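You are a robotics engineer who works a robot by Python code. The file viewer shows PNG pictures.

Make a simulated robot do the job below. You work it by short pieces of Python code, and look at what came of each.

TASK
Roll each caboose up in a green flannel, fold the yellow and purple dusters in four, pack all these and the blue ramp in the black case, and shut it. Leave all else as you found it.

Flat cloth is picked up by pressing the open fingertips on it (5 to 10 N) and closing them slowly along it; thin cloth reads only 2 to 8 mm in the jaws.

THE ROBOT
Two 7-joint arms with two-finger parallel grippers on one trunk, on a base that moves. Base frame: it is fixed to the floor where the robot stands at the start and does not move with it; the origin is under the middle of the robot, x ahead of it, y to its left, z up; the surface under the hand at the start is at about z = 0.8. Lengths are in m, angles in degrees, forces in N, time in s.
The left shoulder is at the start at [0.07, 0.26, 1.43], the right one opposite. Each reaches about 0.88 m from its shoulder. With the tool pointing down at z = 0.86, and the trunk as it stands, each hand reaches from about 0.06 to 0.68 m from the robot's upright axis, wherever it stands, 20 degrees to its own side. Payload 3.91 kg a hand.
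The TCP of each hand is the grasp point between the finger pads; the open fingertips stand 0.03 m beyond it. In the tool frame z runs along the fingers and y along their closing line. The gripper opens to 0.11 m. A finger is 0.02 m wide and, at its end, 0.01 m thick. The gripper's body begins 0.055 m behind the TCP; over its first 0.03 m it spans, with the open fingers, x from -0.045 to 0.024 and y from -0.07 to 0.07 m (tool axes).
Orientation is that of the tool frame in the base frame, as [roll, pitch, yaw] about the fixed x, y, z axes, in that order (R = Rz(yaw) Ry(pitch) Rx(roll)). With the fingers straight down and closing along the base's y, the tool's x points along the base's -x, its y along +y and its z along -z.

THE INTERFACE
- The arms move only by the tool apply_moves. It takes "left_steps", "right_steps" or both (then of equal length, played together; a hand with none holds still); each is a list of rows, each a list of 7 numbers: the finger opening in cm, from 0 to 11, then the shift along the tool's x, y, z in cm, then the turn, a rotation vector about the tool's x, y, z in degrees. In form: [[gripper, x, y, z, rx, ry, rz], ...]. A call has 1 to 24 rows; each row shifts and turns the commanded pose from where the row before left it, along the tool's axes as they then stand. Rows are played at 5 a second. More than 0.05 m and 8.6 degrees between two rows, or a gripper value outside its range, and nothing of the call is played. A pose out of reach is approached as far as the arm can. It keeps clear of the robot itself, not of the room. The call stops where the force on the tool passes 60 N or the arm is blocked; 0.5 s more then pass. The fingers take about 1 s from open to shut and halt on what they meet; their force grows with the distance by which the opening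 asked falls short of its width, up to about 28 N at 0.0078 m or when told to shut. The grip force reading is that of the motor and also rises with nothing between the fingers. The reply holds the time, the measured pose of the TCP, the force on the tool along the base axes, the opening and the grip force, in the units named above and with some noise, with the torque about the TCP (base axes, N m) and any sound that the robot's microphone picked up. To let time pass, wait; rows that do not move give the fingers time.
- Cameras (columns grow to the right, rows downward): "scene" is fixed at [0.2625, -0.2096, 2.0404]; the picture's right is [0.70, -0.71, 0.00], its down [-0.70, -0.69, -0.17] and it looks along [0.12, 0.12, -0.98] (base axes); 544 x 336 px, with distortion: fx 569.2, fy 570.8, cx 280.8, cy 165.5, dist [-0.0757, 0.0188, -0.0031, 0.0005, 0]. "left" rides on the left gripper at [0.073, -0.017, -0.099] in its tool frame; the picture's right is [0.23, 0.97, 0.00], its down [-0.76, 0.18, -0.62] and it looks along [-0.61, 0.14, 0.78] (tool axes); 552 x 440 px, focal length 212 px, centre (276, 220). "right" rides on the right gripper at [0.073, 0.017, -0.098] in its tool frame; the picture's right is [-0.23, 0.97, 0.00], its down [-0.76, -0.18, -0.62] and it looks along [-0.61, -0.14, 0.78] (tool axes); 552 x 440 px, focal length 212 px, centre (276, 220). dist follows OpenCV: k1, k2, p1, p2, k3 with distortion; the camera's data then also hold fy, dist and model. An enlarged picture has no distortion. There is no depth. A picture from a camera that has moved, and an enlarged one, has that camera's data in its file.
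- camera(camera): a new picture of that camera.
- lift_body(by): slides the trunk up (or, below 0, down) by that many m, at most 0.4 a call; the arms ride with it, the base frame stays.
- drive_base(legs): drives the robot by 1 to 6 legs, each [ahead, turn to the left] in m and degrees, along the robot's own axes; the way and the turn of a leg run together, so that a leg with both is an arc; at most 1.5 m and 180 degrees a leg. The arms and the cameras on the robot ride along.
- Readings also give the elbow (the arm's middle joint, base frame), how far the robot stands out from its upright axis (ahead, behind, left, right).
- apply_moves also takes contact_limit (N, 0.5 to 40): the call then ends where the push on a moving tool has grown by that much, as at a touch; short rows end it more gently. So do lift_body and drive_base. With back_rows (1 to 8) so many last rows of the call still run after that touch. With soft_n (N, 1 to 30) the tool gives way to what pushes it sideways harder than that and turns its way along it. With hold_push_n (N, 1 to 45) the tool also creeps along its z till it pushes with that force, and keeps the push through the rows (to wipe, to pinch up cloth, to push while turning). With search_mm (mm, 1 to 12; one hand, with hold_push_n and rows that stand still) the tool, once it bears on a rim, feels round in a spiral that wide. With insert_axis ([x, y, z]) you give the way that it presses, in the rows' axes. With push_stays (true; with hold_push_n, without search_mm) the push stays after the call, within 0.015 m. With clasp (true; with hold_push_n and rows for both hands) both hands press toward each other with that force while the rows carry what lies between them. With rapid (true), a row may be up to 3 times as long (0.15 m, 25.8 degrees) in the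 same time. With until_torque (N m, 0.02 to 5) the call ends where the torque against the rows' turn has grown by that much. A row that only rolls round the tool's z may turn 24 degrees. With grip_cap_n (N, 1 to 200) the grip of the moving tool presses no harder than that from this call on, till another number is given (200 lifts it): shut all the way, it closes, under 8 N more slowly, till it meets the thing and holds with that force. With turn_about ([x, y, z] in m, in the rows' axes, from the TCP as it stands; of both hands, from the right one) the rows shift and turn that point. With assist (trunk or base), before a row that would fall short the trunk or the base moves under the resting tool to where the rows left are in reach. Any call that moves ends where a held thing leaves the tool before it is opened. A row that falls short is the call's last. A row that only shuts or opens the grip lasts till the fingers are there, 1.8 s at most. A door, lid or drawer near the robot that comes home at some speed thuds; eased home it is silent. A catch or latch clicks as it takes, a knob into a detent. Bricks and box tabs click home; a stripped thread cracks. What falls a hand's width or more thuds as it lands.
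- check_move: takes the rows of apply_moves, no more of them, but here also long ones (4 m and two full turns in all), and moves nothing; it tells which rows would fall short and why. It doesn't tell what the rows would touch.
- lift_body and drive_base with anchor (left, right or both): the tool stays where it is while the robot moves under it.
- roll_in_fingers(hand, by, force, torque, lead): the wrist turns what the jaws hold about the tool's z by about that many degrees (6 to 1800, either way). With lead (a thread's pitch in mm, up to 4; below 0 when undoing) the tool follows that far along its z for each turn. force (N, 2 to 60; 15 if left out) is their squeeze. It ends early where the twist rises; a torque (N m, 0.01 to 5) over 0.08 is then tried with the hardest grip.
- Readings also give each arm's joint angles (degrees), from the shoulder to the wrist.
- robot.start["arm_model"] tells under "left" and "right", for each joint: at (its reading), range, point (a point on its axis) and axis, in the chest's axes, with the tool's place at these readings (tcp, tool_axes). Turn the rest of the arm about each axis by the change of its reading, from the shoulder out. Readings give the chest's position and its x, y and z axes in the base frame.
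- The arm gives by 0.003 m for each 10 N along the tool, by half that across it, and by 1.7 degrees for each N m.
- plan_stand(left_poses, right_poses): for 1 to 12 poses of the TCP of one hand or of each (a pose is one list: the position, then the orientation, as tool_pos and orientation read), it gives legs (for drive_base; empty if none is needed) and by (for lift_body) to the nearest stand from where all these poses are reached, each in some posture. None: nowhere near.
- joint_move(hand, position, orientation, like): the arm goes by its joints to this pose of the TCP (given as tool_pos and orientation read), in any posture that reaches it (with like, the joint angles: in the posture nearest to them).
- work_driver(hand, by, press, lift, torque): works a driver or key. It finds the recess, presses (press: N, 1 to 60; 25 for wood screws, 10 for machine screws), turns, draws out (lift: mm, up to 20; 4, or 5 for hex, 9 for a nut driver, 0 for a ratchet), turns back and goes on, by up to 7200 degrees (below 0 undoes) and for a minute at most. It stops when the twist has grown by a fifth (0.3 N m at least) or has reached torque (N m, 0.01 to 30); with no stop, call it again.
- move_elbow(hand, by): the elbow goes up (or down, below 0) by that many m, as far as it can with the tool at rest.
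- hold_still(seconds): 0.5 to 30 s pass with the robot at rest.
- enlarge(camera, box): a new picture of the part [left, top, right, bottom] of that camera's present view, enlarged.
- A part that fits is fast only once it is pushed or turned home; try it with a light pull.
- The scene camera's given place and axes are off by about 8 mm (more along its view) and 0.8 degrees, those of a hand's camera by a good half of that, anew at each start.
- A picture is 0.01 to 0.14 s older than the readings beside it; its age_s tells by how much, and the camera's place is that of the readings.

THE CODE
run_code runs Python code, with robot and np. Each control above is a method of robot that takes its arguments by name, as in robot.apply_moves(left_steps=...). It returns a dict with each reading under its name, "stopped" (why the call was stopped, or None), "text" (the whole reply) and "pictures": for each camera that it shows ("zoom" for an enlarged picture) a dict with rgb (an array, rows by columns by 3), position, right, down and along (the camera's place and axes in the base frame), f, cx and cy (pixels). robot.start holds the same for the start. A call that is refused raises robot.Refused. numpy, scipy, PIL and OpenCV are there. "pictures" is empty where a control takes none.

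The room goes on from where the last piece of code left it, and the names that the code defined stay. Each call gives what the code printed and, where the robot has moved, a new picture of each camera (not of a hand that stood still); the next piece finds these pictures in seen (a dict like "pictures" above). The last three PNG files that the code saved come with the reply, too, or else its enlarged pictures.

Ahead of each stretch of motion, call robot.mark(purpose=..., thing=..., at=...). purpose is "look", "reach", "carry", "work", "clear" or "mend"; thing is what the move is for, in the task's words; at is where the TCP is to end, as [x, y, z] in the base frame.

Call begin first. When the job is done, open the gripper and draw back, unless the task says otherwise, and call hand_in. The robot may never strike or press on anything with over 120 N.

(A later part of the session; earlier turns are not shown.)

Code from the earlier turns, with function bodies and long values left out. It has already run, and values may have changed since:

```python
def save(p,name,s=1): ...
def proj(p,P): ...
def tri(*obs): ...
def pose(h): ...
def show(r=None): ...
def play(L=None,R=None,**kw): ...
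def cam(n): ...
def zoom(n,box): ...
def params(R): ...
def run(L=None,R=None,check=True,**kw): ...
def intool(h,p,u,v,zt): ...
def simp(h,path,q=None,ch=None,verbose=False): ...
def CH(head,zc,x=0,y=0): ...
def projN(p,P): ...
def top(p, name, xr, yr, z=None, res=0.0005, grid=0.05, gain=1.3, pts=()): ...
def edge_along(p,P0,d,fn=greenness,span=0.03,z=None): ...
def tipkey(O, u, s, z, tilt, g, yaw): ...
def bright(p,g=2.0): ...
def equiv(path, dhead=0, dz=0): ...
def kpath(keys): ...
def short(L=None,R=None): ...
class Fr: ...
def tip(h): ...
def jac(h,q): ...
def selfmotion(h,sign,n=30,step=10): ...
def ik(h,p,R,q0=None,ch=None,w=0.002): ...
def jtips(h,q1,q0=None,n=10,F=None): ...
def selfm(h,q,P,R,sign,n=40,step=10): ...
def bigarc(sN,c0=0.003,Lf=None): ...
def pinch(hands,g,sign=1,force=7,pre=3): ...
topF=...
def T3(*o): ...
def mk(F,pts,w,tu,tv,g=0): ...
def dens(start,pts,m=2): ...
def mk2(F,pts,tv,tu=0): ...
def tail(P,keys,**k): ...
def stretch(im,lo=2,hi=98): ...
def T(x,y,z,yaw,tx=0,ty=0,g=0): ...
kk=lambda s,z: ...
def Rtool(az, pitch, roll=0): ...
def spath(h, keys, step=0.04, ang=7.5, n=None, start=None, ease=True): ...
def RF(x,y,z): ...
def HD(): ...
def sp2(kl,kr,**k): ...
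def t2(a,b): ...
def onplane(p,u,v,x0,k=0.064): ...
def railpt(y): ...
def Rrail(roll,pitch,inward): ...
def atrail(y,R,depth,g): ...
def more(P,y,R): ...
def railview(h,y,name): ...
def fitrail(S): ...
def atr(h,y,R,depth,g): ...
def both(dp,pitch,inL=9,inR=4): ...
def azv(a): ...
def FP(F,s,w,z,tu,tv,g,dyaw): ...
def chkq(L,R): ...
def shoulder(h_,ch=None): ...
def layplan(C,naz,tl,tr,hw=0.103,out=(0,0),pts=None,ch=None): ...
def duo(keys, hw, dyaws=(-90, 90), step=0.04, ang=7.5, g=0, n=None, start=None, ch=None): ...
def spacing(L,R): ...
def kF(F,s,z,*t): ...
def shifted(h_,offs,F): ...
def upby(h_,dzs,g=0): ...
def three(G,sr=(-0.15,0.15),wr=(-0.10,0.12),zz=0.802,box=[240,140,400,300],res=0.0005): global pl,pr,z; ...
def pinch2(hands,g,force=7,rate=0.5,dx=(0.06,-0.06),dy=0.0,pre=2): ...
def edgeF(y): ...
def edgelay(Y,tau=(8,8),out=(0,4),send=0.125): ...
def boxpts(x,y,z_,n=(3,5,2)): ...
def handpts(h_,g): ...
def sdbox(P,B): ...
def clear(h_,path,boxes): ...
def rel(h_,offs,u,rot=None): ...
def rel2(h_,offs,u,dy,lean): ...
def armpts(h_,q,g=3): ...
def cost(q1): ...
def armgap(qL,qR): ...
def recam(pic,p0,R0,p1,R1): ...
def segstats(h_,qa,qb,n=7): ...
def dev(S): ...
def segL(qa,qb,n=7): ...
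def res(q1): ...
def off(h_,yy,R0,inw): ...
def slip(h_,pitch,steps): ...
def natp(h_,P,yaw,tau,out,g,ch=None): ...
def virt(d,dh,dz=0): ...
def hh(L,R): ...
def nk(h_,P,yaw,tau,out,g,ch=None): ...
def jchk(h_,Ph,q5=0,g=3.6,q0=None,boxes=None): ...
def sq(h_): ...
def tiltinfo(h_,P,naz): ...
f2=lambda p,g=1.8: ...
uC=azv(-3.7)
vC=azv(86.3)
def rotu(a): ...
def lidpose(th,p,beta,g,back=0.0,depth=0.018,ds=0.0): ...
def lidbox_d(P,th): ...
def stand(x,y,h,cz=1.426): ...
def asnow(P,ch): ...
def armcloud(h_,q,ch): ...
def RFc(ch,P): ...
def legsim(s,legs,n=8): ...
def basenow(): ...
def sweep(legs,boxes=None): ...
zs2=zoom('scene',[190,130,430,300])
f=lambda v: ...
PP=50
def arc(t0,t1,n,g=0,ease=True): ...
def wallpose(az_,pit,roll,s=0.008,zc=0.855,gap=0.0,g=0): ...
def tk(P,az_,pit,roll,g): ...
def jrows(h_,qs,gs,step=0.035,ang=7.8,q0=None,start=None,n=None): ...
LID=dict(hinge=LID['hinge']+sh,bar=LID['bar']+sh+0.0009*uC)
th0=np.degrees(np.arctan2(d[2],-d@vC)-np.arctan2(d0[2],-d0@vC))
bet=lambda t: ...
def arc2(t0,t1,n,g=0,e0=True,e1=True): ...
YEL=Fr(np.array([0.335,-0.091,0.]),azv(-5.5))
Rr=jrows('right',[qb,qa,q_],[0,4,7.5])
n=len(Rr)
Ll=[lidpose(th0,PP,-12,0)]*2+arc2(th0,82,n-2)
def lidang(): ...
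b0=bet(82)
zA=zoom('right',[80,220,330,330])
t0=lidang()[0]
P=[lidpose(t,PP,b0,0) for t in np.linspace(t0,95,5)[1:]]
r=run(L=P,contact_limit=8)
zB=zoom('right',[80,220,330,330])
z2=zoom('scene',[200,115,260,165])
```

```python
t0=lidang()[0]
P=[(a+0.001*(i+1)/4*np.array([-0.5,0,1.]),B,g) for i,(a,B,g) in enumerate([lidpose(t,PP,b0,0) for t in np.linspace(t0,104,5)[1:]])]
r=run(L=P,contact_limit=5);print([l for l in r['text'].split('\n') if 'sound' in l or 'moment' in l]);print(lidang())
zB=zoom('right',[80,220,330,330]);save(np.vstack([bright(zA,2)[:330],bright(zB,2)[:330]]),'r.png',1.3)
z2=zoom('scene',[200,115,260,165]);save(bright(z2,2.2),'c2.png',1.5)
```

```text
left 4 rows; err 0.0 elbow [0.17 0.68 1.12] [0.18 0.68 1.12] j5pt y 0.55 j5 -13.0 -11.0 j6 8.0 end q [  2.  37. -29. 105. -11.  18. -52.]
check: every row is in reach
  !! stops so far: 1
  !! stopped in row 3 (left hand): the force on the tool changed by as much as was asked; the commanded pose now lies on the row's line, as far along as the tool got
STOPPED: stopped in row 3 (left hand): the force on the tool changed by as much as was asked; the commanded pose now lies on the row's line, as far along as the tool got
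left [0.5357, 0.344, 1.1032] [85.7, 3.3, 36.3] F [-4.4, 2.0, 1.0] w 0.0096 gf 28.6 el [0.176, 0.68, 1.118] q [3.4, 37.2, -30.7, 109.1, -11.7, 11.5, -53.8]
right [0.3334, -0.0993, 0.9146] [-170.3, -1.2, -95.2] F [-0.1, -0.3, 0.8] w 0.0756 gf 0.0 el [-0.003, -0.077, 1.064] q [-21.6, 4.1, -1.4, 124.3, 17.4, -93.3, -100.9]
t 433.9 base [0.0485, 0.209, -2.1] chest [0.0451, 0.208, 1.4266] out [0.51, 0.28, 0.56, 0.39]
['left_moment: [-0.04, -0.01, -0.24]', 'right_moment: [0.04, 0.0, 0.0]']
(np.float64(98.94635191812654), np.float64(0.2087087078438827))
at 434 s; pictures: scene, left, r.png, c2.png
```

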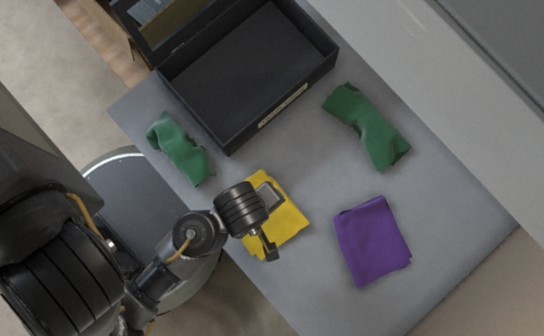

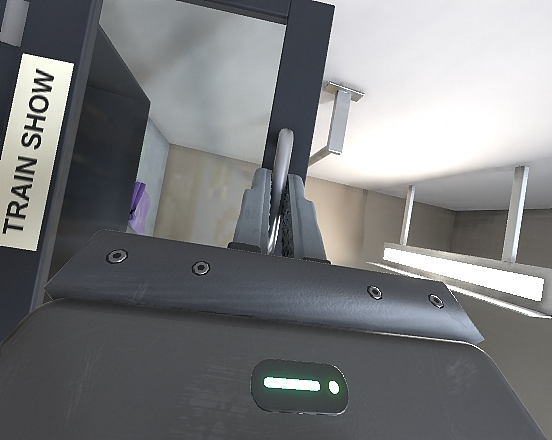

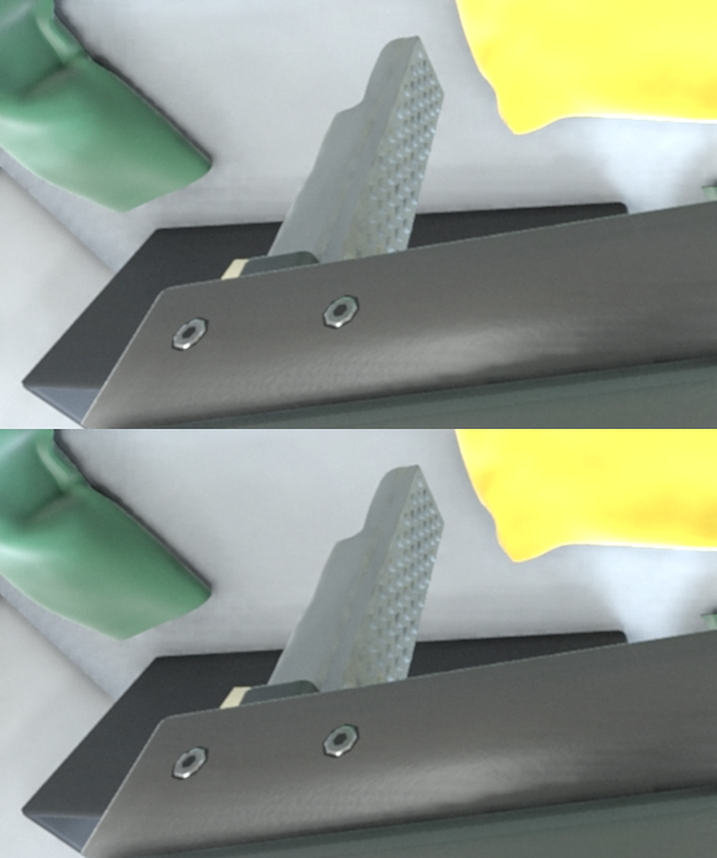

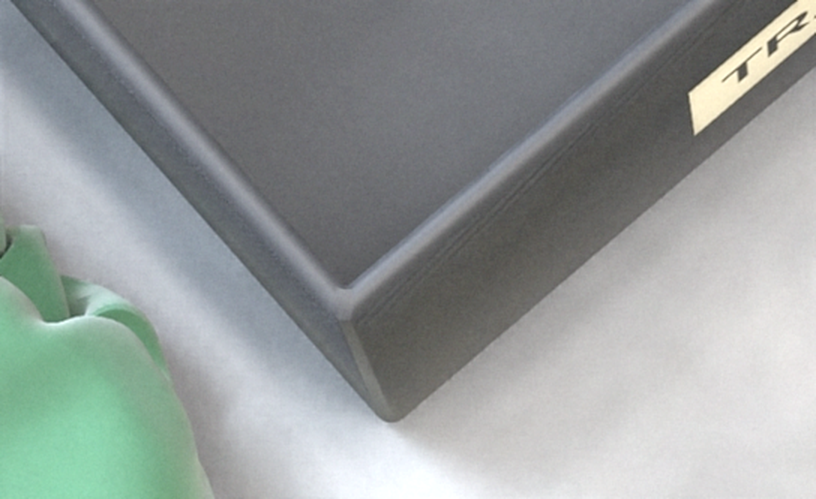

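```python
t0=lidang()[0];plA=cam('left')
P=[lidpose(t0,PP,b0,2.4)]+[lidpose(t,PP,b0,2.6,back=bk) for t,bk in((t0+1.5,0.002),(t0+3.5,0.006),(t0+6,0.012),(t0+8,0.02),(t0+9,0.028))]
robot.mark(purpose='clear',thing='black case',at=P[-1][0].tolist())
r=run(L=P)
plB=cam('left')
for th in(100,105,110):
    B=lambda s:LID['hinge']+rotu(-th)@(LID['bar']+s*uC-LID['hinge'])
    print(th,np.round(proj(plB,B(0.036))),np.round(proj(plB,B(-0.036))))
```

```text
left 6 rows; err 0.0 elbow [0.15 0.68 1.12] [0.18 0.69 1.12] j5pt y 0.55 j5 -12.0 -9.0 j6 11.0 end q [ -2.  39. -27. 103.  -9.  27. -49.]
check: every row is in reach
  !! stops so far: 1
left [0.5243, 0.3949, 1.081] [80.1, 9.2, 35.5] F [0.2, 0.5, 0.2] w 0.0257 gf 0.1 el [0.149, 0.693, 1.124] q [-1.8, 39.2, -26.9, 102.7, -9.4, 26.6, -48.9]
right [0.334, -0.0994, 0.9144] [-170.4, -1.2, -95.2] F [-0.4, -0.2, 0.4] w 0.0756 gf 0.0 el [-0.003, -0.077, 1.064] q [-21.6, 4.1, -1.4, 124.3, 17.4, -93.3, -100.9]
t 436.0 base [0.0485, 0.209, -2.1] chest [0.0462, 0.208, 1.4266] out [0.5, 0.28, 0.57, 0.39]
100 [289. 146.] [274. 226.]
105 [290. 138.] [274. 225.]
110 [289. 127.] [271. 224.]
at 436 s; pictures: scene, left
```

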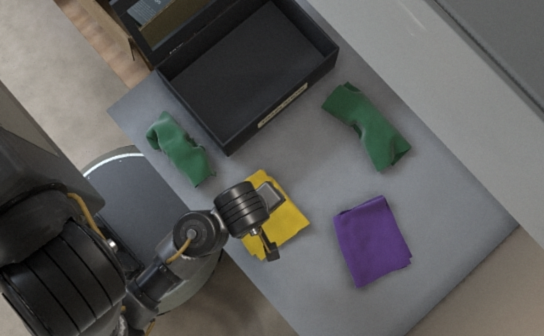

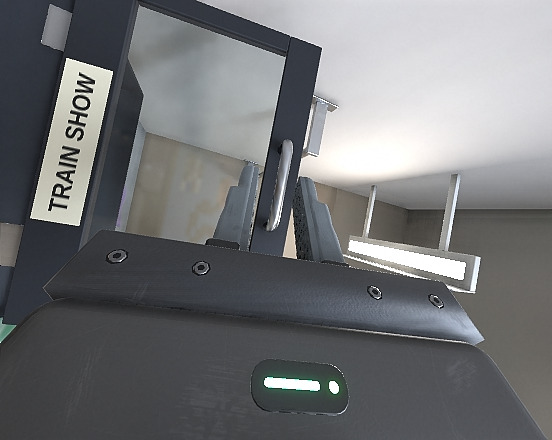

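```python
CF=Fr(np.array([0.5356,0.1428,0.])+0.0035*vC+0.0007*uC,azv(-3.7))
z=zoom('scene',[145,0,350,165]);a=topF(z,CF,(-0.18,0.18),(-0.135,0.135),0.907,res=0.0004,gain=2.5);b=topF(z,CF,(-0.18,0.18),(-0.135,0.135),0.805,res=0.0004,gain=2.5)
save(np.hstack([a,b]),'c.png')
pr=cam('right');save(np.hstack([topF(pr,YEL,(-0.10,0.10),(-0.11,0.11),0.806,res=0.0004,gain=1.2),topF(zs2,YEL,(-0.10,0.10),(-0.11,0.11),0.806,res=0.0004,gain=1.1)]),'a.png')
```

```text
at 436 s; pictures: c.png, a.png
```

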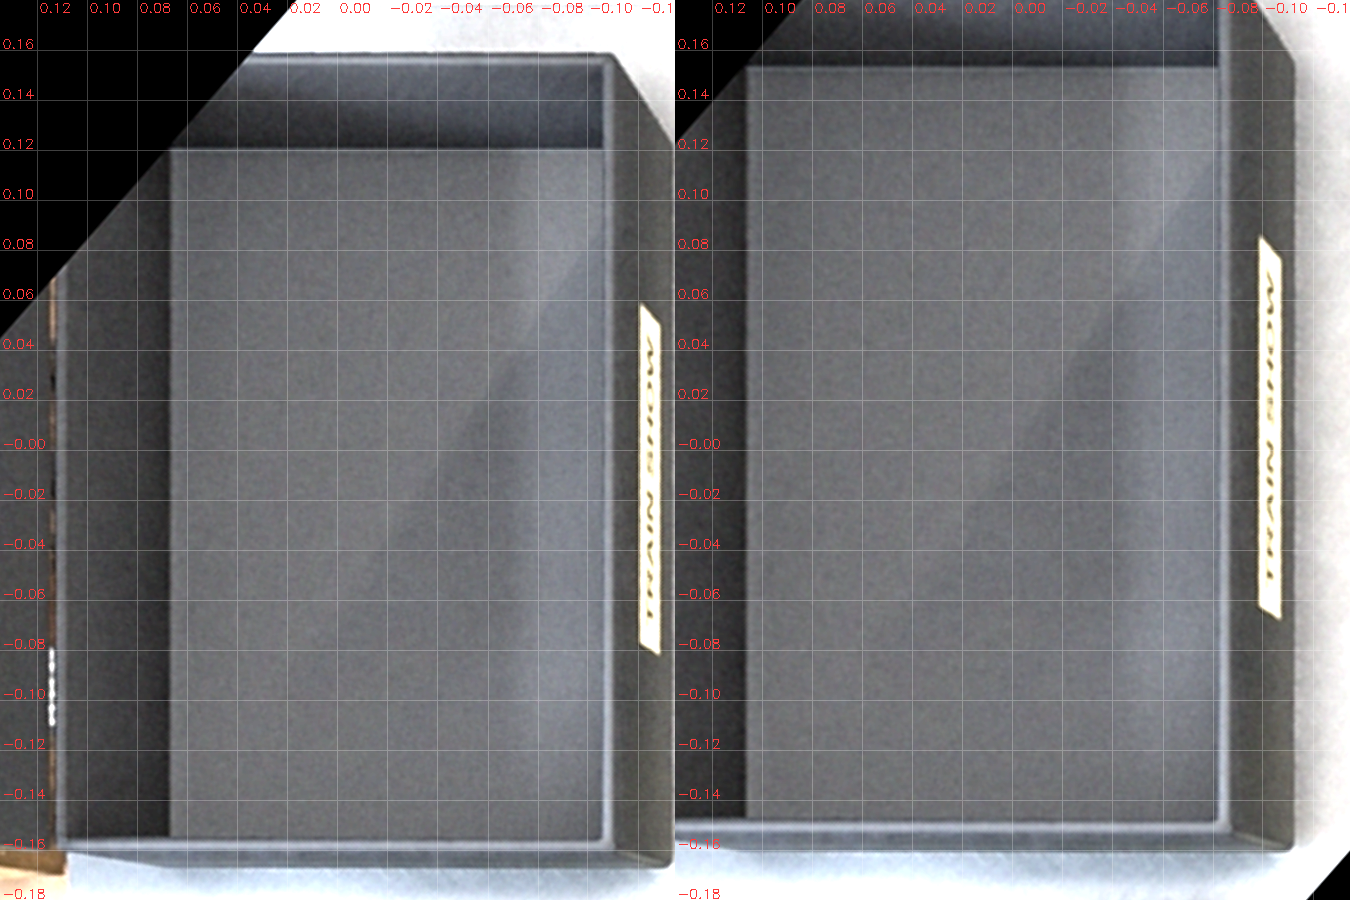

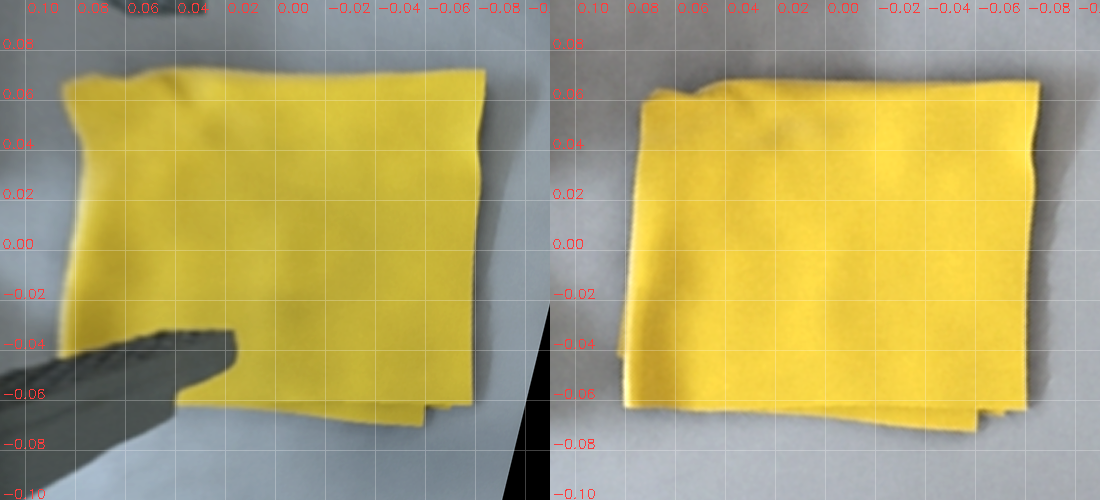

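```python
YEL=Fr(YEL.P(0.001,-0.002,0),azv(-6.0));yw=YEL.az+90
P=spath('right',[natp('right',YEL.P(0,0,0.84),yw,2,0,7.2),natp('right',YEL.P(0,0,0.812),yw,0,0,7.2)],step=0.025)
robot.mark(purpose='reach',thing='yellow duster',at=P[-1][0].tolist())
r=run(R=P)
robot.mark(purpose='work',thing='yellow duster',at=(P[-1][0]-[0,0,0.008]).tolist())
r=pinch2(('right',),7.2,rate=0.6,dx=(0.0,0.0))
print(YEL.loc(tip('right')))
zr=zoom('right',[160,90,400,270]);save(bright(zr,1.4),'r.png',1.6)
z=zoom('scene',[200,150,330,280]);save(bright(z,1.2),'s.png',1.3)
```

```text
right 5 rows; err 0.0 elbow [ 0.   -0.07  1.06] [ 0.03 -0.05  1.06] j5pt y -0.07 j5 17.0 18.0 j6 -94.0 end q [ -16.    0.    2.  108.   17.  -92. -104.]
check: every row is in reach
  !! stops so far: 1
left [0.5244, 0.3948, 1.0809] [80.2, 9.2, 35.5] F [0.3, 0.5, 0.0] w 0.0257 gf 0.0 el [0.149, 0.693, 1.124] q [-1.8, 39.2, -26.9, 102.7, -9.4, 26.6, -48.9]
right [0.3357, -0.0931, 0.842] [-179.9, 0.0, -96.0] F [0.1, -0.1, 0.6] w 0.0725 gf 0.0 el [0.03, -0.053, 1.055] q [-16.5, -0.1, 1.7, 108.0, 16.6, -91.4, -104.1]
t 437.4 base [0.0485, 0.209, -2.1] chest [0.0464, 0.2079, 1.4266] out [0.5, 0.28, 0.57, 0.39]
  !! stops so far: 1
left [0.524, 0.3954, 1.081] [80.1, 9.2, 35.5] F [0.3, 0.6, 0.0] w 0.0257 gf 0.0 el [0.149, 0.693, 1.124] q [-1.8, 39.2, -26.9, 102.7, -9.4, 26.6, -48.9]
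right [0.3362, -0.0929, 0.8332] [-179.7, 0.1, -96.1] F [-0.4, -0.8, 5.6] w 0.0041 gf 28.2 el [0.032, -0.047, 1.055] q [-16.3, -1.1, 2.9, 106.2, 16.0, -89.5, -104.8]
t 442.8 base [0.0485, 0.209, -2.1] chest [0.0458, 0.2086, 1.4266] out [0.5, 0.28, 0.57, 0.39]
[0.0005 0.0003 0.8032]
at 443 s; pictures: scene, right, r.png, s.png
```

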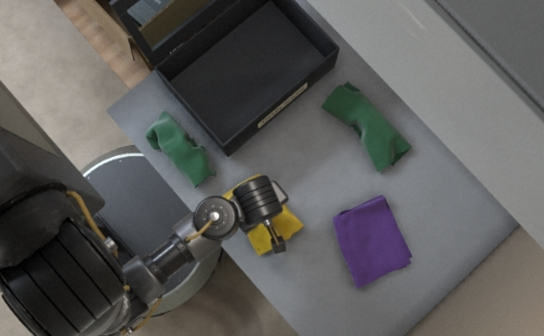

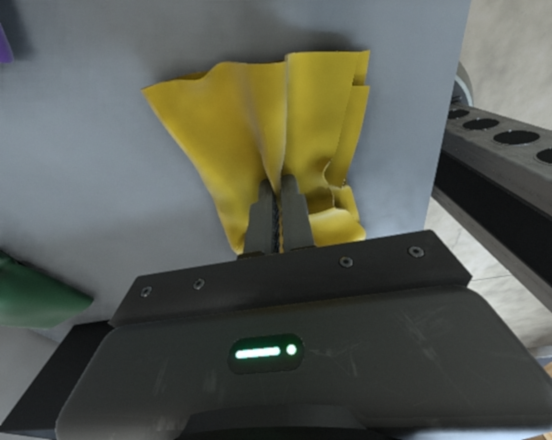

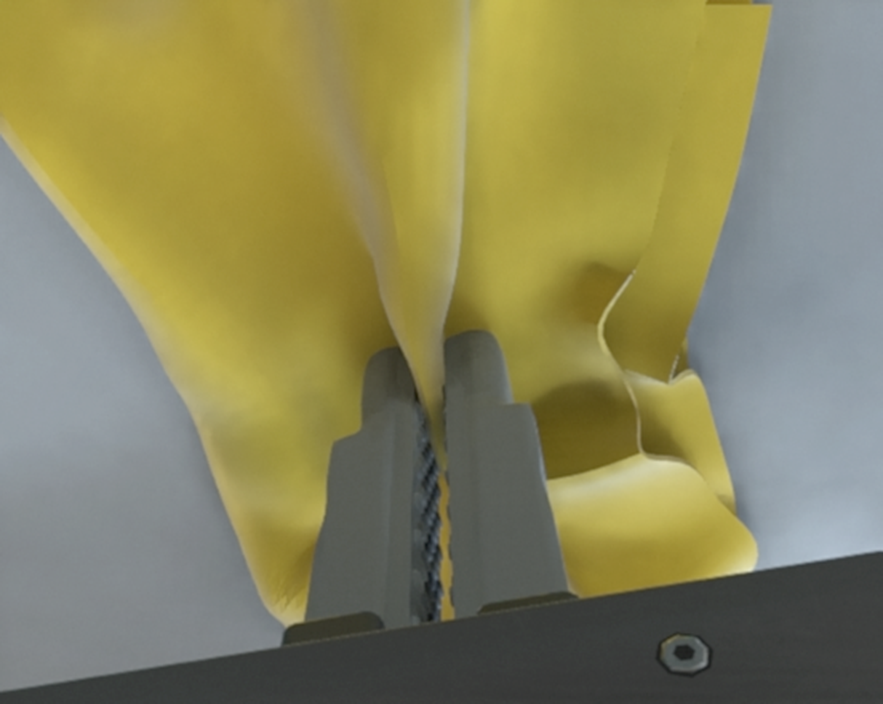

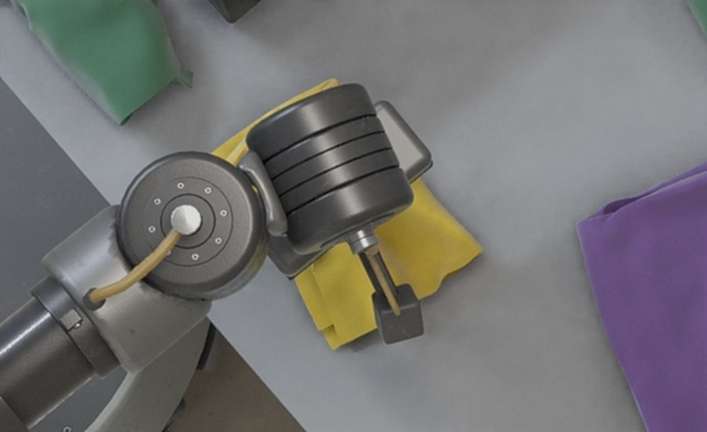

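```python
prA=cam('right')
robot.mark(purpose='carry',thing='yellow duster',at=CF.P(-0.075,0,0.84).tolist())
r=run(R=upby('right',[0.003,0.010,0.020,0.028]))
pr=cam('right')
save(np.hstack([topF(prA,YEL,(-0.10,0.10),(-0.11,0.11),0.803,res=0.0004,gain=1.2),topF(pr,YEL,(-0.10,0.10),(-0.11,0.11),0.803,res=0.0004,gain=1.2)]),'a.png')
zr=zoom('right',[150,60,410,270]);save(bright(zr,1.4),'r.png',1.6)
z=zoom('scene',[200,150,330,280]);save(bright(z,1.2),'s.png',1.3)
```

```text
right 4 rows; err 0.0 elbow [ 0.03 -0.06  1.06] [ 0.03 -0.05  1.06] j5pt y -0.07 j5 16.0 16.0 j6 -95.0 end q [ -17.    1.    1.  112.   16.  -95. -103.]
check: every row is in reach
  !! stops so far: 1
left [0.5244, 0.3947, 1.0811] [80.2, 9.2, 35.5] F [0.4, 0.6, 0.1] w 0.0257 gf 0.0 el [0.149, 0.693, 1.124] q [-1.8, 39.2, -26.9, 102.7, -9.4, 26.6, -48.9]
right [0.3355, -0.0929, 0.8584] [-179.8, 0.1, -96.1] F [-0.2, -0.1, 0.5] w 0.0041 gf 27.7 el [0.028, -0.058, 1.056] q [-16.8, 0.9, 1.0, 111.2, 16.0, -94.3, -102.4]
t 444.2 base [0.0485, 0.209, -2.1] chest [0.0463, 0.2078, 1.4266] out [0.5, 0.28, 0.57, 0.39]
at 444 s; pictures: scene, right, a.png, r.png, s.png
```

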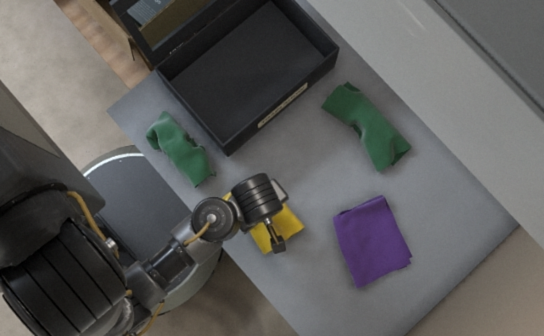

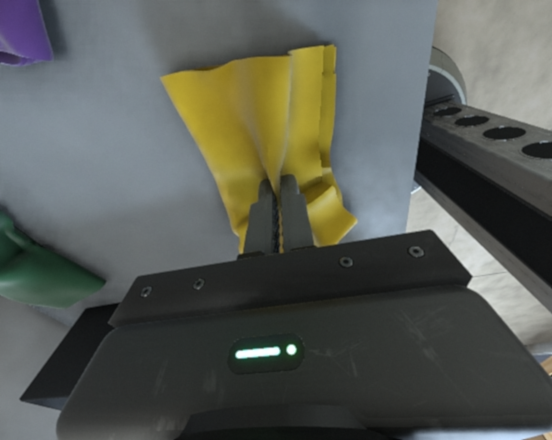

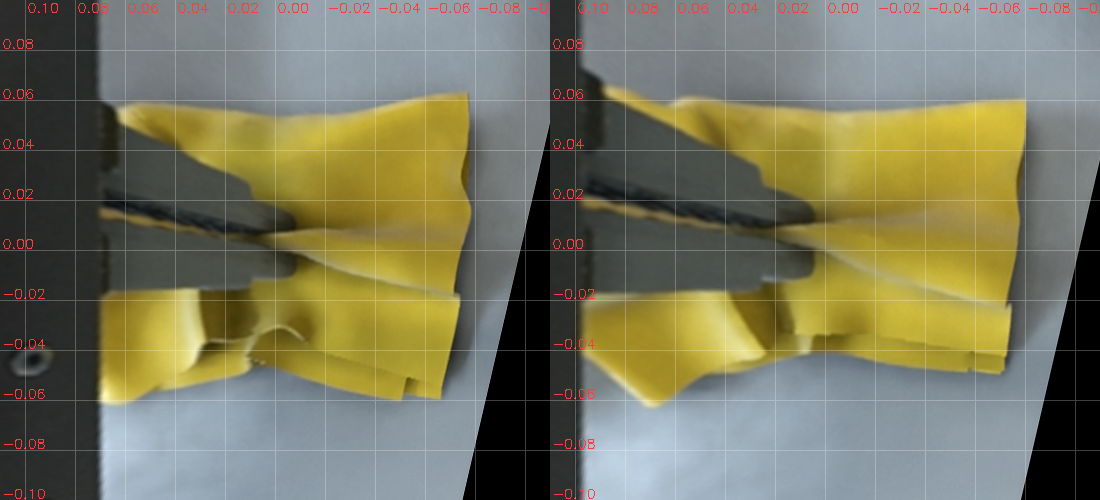

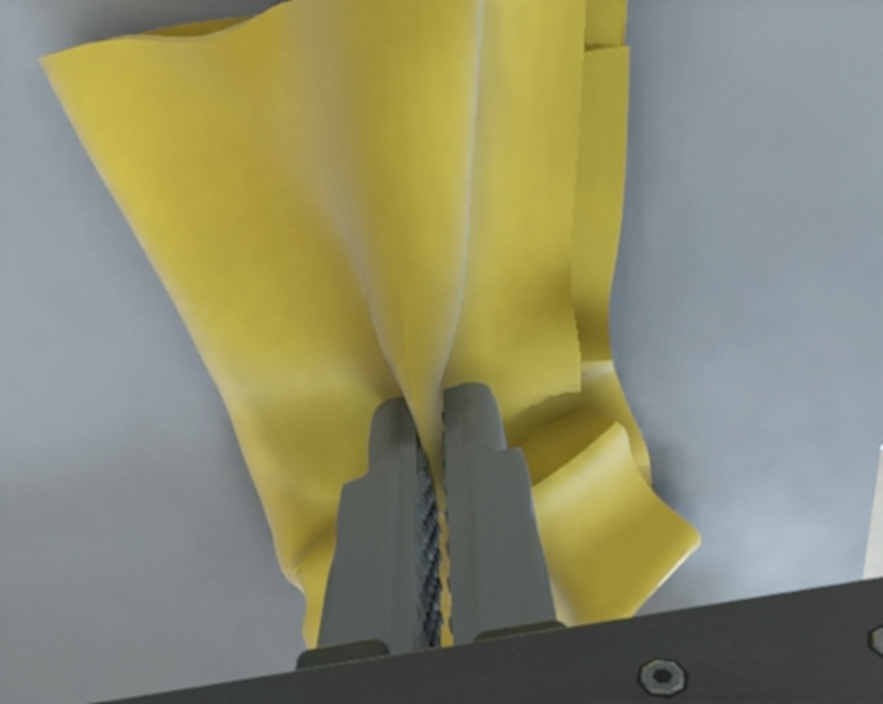

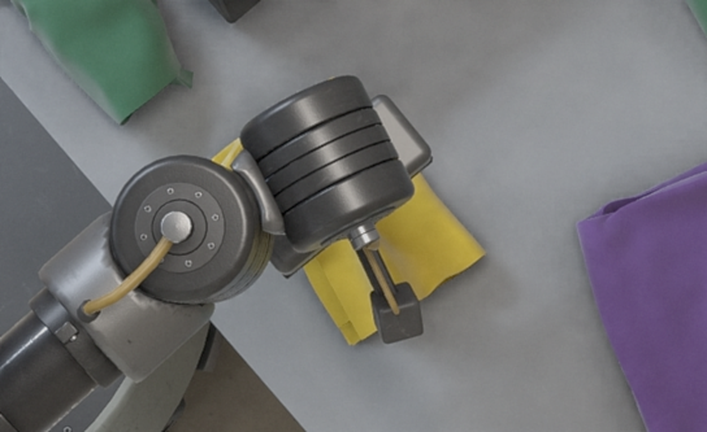

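```python
r=run(R=upby('right',[0.008,0.018,0.025]))
pr=cam('right')
save(np.hstack([topF(pr,YEL,(-0.10,0.10),(-0.11,0.11),zz,res=0.0004,gain=1.2) for zz in(0.803,0.835)]),'a.png')
zr=zoom('right',[150,40,410,270]);save(bright(zr,1.4),'r.png',1.6)
z=zoom('scene',[200,150,330,280]);save(bright(z,1.2),'s.png',1.3)
```

```text
right 3 rows; err 0.0 elbow [ 0.03 -0.07  1.06] [ 0.03 -0.06  1.06] j5pt y -0.07 j5 16.0 16.0 j6 -99.0 end q [ -17.    3.   -0.  116.   16.  -99. -100.]
check: every row is in reach
  !! stops so far: 1
left [0.5244, 0.3947, 1.081] [80.1, 9.2, 35.5] F [0.7, 0.8, 0.1] w 0.0257 gf 0.0 el [0.149, 0.693, 1.124] q [-1.8, 39.2, -26.9, 102.7, -9.4, 26.6, -48.9]
right [0.3351, -0.0929, 0.8836] [-179.8, 0.1, -96.1] F [-0.1, -0.1, 0.2] w 0.0041 gf 28.2 el [0.027, -0.069, 1.056] q [-17.0, 2.6, -0.3, 115.9, 15.7, -99.0, -100.1]
t 445.1 base [0.0485, 0.209, -2.1] chest [0.0463, 0.2078, 1.4266] out [0.5, 0.28, 0.57, 0.39]
at 445 s; pictures: scene, right, a.png, r.png, s.png
```

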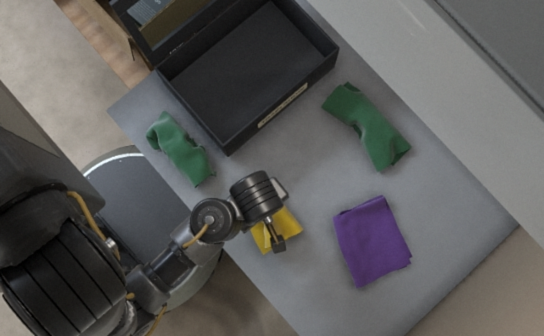

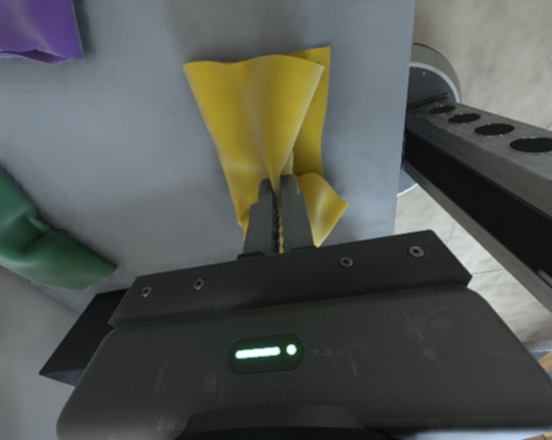

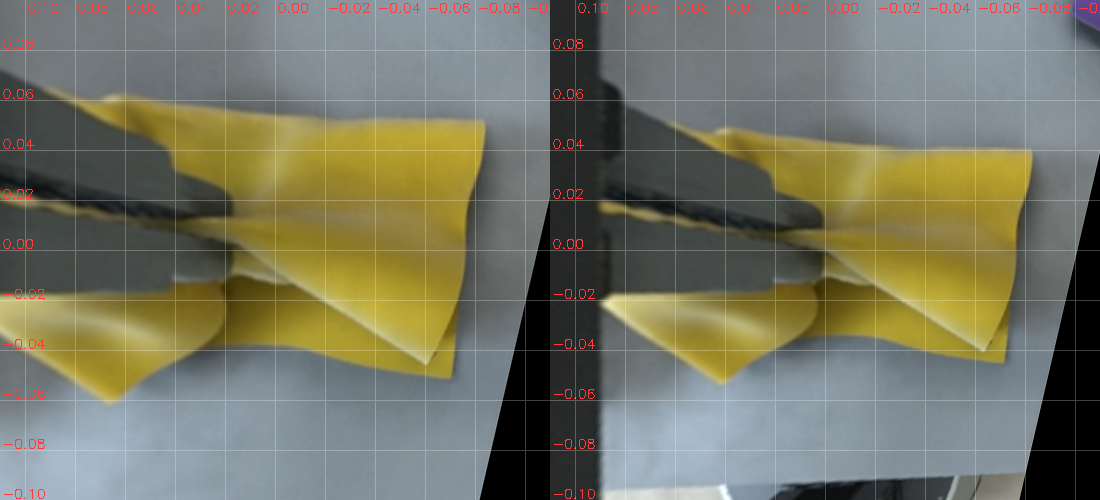

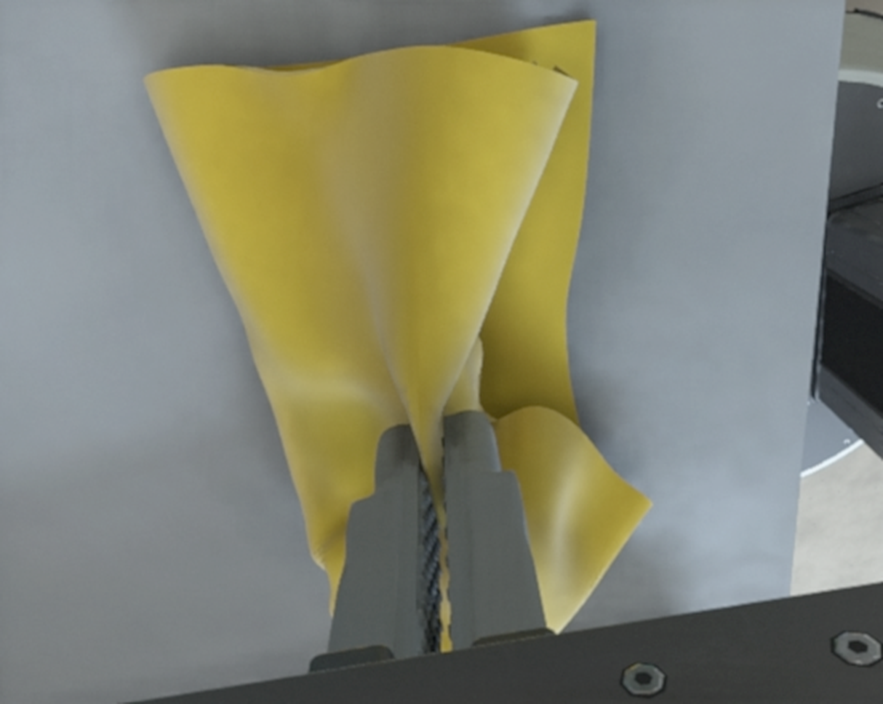

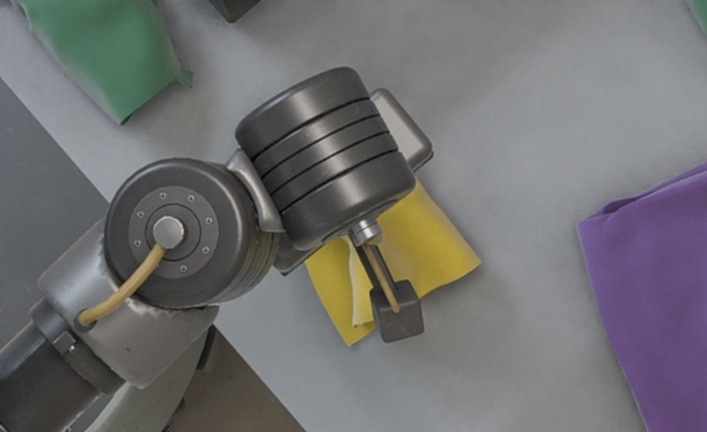

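```python
for nm,a,b in(('crease corner',(577,80),(354,328)),('spine corner',(147,75),(481,263)),('bottom corner',(596,20),(347,346))):
    X=tri((zr,a[0]/1.6,a[1]/1.6),(z,b[0]/1.3,b[1]/1.3));print(nm,YEL.loc(X[0]),X[1])
z3=zoom('scene',[245,215,310,262]);save(bright(z3,1.1),'s.png',1.8)
zr2=zoom('right',[255,35,345,110]);save(bright(zr2,1.4),'r.png',1.5)
```

```text
crease corner [-0.0417 -0.0648  0.8358] [0.002, 0.002]
spine corner [ 0.0471 -0.084   0.8124] [0.001, 0.001]
bottom corner [-0.0528 -0.0704  0.7976] [0.0008, 0.0008]
at 445 s; pictures: s.png, r.png
```

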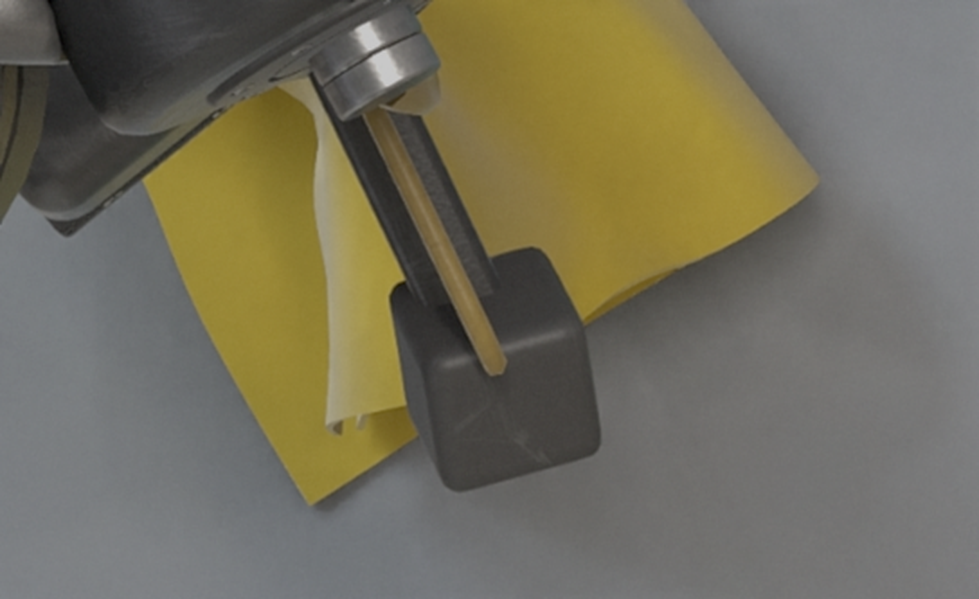

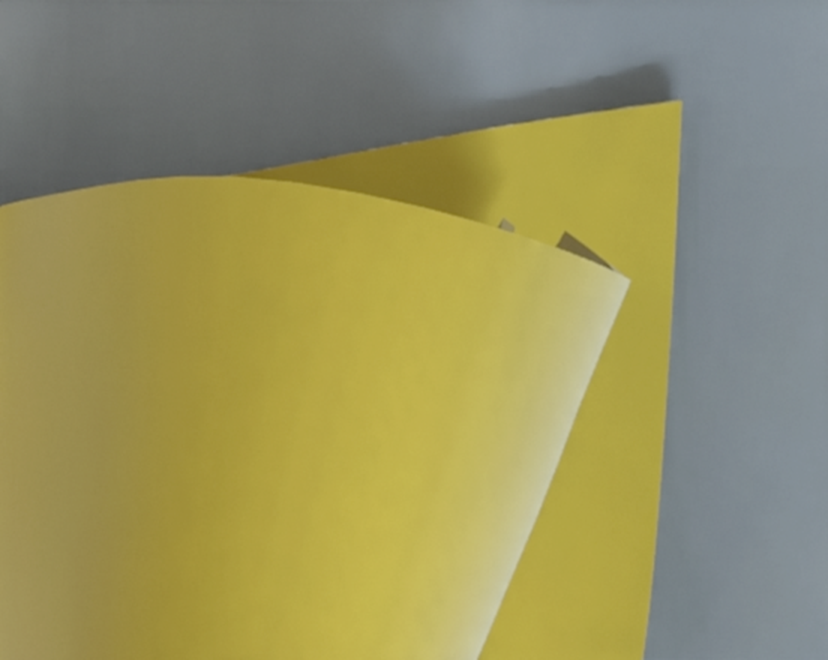

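```python
for nm,a,b in(('flap1',(565,232),(339,434)),('flap2',(505,219),(359,429)),('crease',(631,281),(327,425)),('bottom',(682,100),(310,505))):
    X=tri((zr2,a[0]/1.5,a[1]/1.5),(z3,b[0]/1.8,b[1]/1.8));print(nm,YEL.loc(X[0]),X[1])
```

```text
flap1 [-0.0412 -0.0654  0.8102] [0.0012, 0.0012]
flap2 [-0.0381 -0.0665  0.7991] [0.0012, 0.0012]
crease [-0.0418 -0.0639  0.8357] [0.0015, 0.0015]
bottom [-0.0526 -0.071   0.7986] [0.0013, 0.0013]
at 445 s; pictures: none, as the robot has not moved
```

```python
seq=[(0.004,0.850),(0.011,0.842),(0.017,0.832),(0.018,0.822),(0.013,0.813),(0.006,0.807),(0.003,0.805)]
P=[natp('right',YEL.P(s_,0,z_),yw,0,0,0) for s_,z_ in seq]
robot.mark(purpose='mend',thing='yellow duster',at=P[-1][0].tolist())
r=run(R=P)
pr=cam('right');a=topF(pr,YEL,(-0.10,0.10),(-0.11,0.11),0.803,res=0.0004,gain=1.2)
z=zoom('scene',[200,150,330,280]);save(np.hstack([a,topF(z,YEL,(-0.10,0.10),(-0.11,0.11),0.803,res=0.0004,gain=1.2)]),'a.png')
zr=zoom('right',[130,30,410,270]);save(bright(zr,1.4),'r.png',1.6)
```

```text
right 7 rows; err 0.0 elbow [ 0.03 -0.07  1.05] [ 0.05 -0.05  1.05] j5pt y -0.07 j5 15.0 16.0 j6 -99.0 end q [ -16.   -1.    3.  106.   15.  -90. -104.]
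check: every row is in reach
  !! stops so far: 1
left [0.5245, 0.3947, 1.0809] [80.2, 9.2, 35.5] F [0.1, 0.9, 0.3] w 0.0257 gf 0.1 el [0.15, 0.693, 1.124] q [-1.8, 39.2, -26.9, 102.7, -9.4, 26.6, -48.9]
right [0.3396, -0.0932, 0.8355] [179.9, -0.4, -96.1] F [0.2, -0.4, 2.0] w 0.0041 gf 28.2 el [0.034, -0.053, 1.054] q [-15.9, 0.0, 1.8, 106.3, 14.7, -90.5, -102.2]
t 447.3 base [0.0486, 0.209, -2.1] chest [0.0464, 0.2078, 1.4266] out [0.5, 0.28, 0.57, 0.39]
at 447 s; pictures: scene, right, a.png, r.png
```

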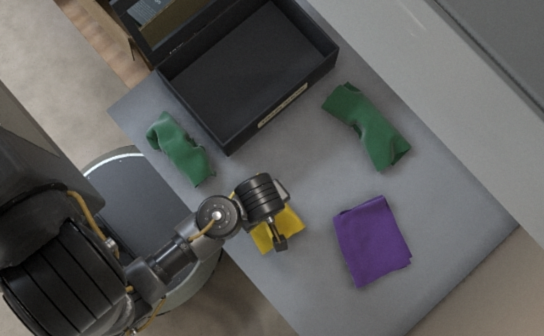

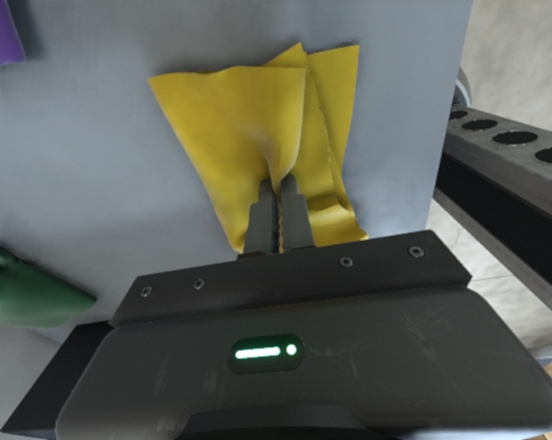

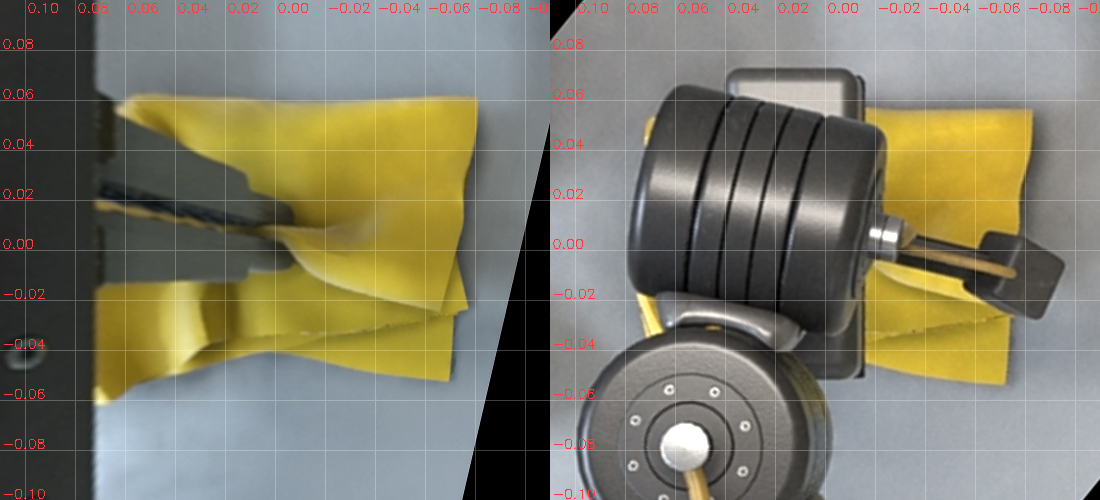

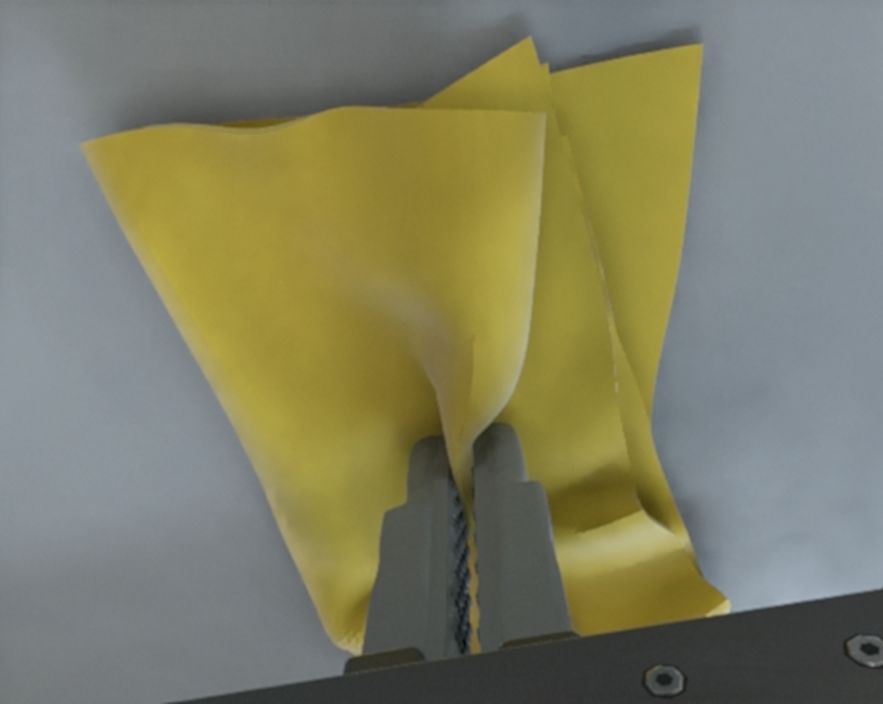

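```python
gs=[1.3,2.0,2.7,3.4,4.1,4.8,5.5,6.2,6.9,7.5,7.5]
rows=[[0,0,0,0,0,0,0]]+[[g,0.0,0.04,0,0,0,0] for g in gs]
r=play(R=rows,hold_push_n=3);show(r);print(YEL.loc(tip('right')))
pr=cam('right');a=topF(pr,YEL,(-0.10,0.10),(-0.11,0.11),0.803,res=0.0004,gain=1.2)
z=zoom('scene',[200,150,330,280]);save(np.hstack([a,topF(z,YEL,(-0.10,0.10),(-0.11,0.11),0.803,res=0.0004,gain=1.2)]),'a.png')
zr=zoom('right',[110,20,430,270]);save(bright(zr,1.4),'r.png',1.6)
```

```text
!! stops so far: 1
left [0.5242, 0.3949, 1.081] [80.1, 9.2, 35.5] F [0.3, 0.8, 0.1] w 0.0257 gf 0.1 el [0.149, 0.693, 1.124] q [-1.8, 39.2, -26.9, 102.7, -9.4, 26.6, -48.9]
right [0.3351, -0.0931, 0.8339] [179.7, -0.2, -96.0] F [-0.2, -0.6, 3.0] w 0.0744 gf 0.0 el [0.031, -0.051, 1.055] q [-16.3, -0.4, 2.4, 106.3, 14.4, -90.3, -102.6]
t 450.5 base [0.0485, 0.209, -2.1] chest [0.046, 0.2081, 1.4266] out [0.5, 0.28, 0.57, 0.39]
[-0.0009 -0.0002  0.8039]
at 451 s; pictures: scene, right, a.png, r.png
```

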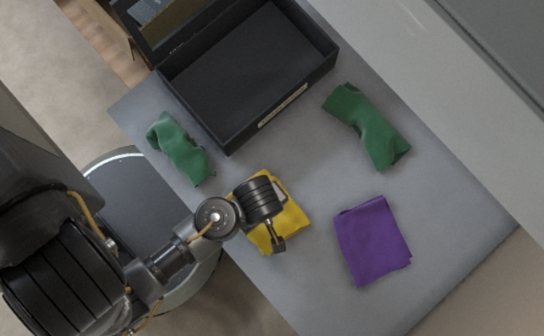

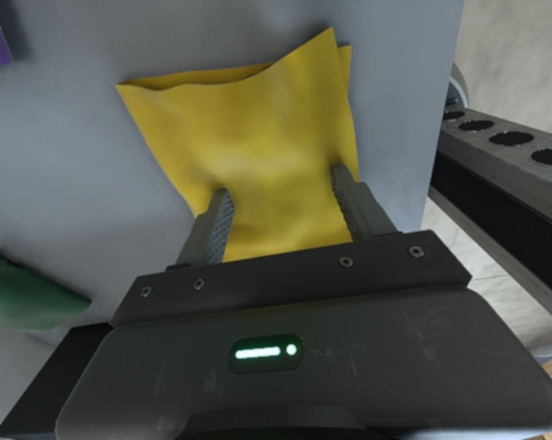

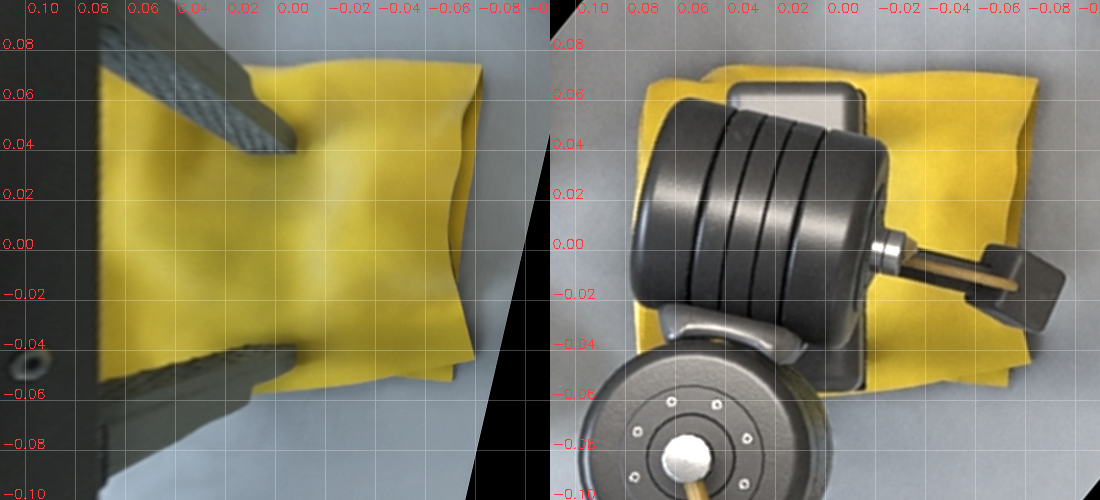

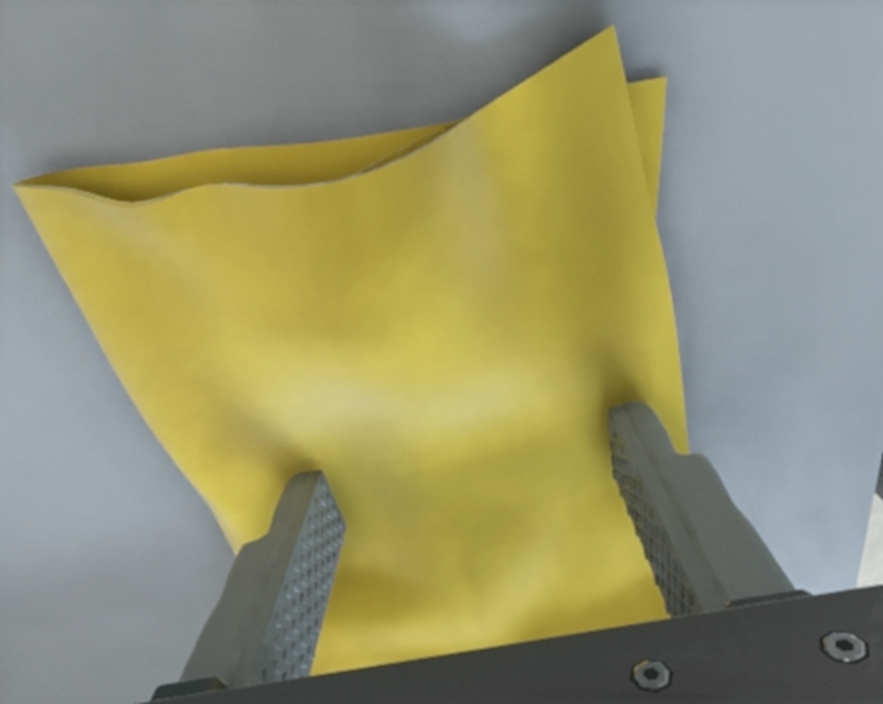

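```python
P=spath('right',[natp('right',YEL.P(0.004,0,0.822),yw,0,0,7.5),natp('right',YEL.P(0.04,0,0.832),yw,0,0,5.0),FP(YEL,0.065,0,0.826,-2,0,3.4,90),FP(YEL,0.065,0,0.816,-2,0,3.4,90)],step=0.02)
print(np.round(params(P[-1][1]),1))
robot.mark(purpose='reach',thing='yellow duster',at=P[-1][0].tolist())
r=run(R=P);print(YEL.loc(tip('right')))
pr=cam('right');a=topF(pr,YEL,(-0.08,0.12),(-0.11,0.11),0.807,res=0.0004,gain=1.2)
z=zoom('scene',[200,150,330,280]);save(np.hstack([a,topF(z,YEL,(-0.08,0.12),(-0.11,0.11),0.805,res=0.0004,gain=1.2)]),'a.png')
zr=zoom('right',[170,20,470,270]);save(bright(zr,1.4),'r.png',1.6)
```

```text
[84.  -2.   0.2]
right 6 rows; err 0.0 elbow [ 0.03 -0.06  1.05] [ 0.1  -0.05  1.05] j5pt y -0.08 j5 14.0 14.0 j6 -97.0 end q [  -6.    1.    2.   99.   14.  -96. -102.]
check: every row is in reach
  !! stops so far: 1
left [0.524, 0.3949, 1.0811] [80.1, 9.2, 35.5] F [0.1, 1.0, 0.5] w 0.0257 gf 0.0 el [0.149, 0.693, 1.124] q [-1.8, 39.2, -26.9, 102.7, -9.4, 26.6, -48.9]
right [0.4009, -0.0998, 0.8449] [178.2, 0.2, -96.0] F [-0.2, 0.0, 0.5] w 0.0338 gf 0.0 el [0.1, -0.06, 1.047] q [-5.8, 0.6, 2.8, 99.2, 12.8, -95.3, -101.3]
t 452.1 base [0.0485, 0.209, -2.1] chest [0.0459, 0.208, 1.4266] out [0.5, 0.28, 0.57, 0.4]
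[0.0645 0.0002 0.8149]
at 452 s; pictures: scene, right, a.png, r.png
```

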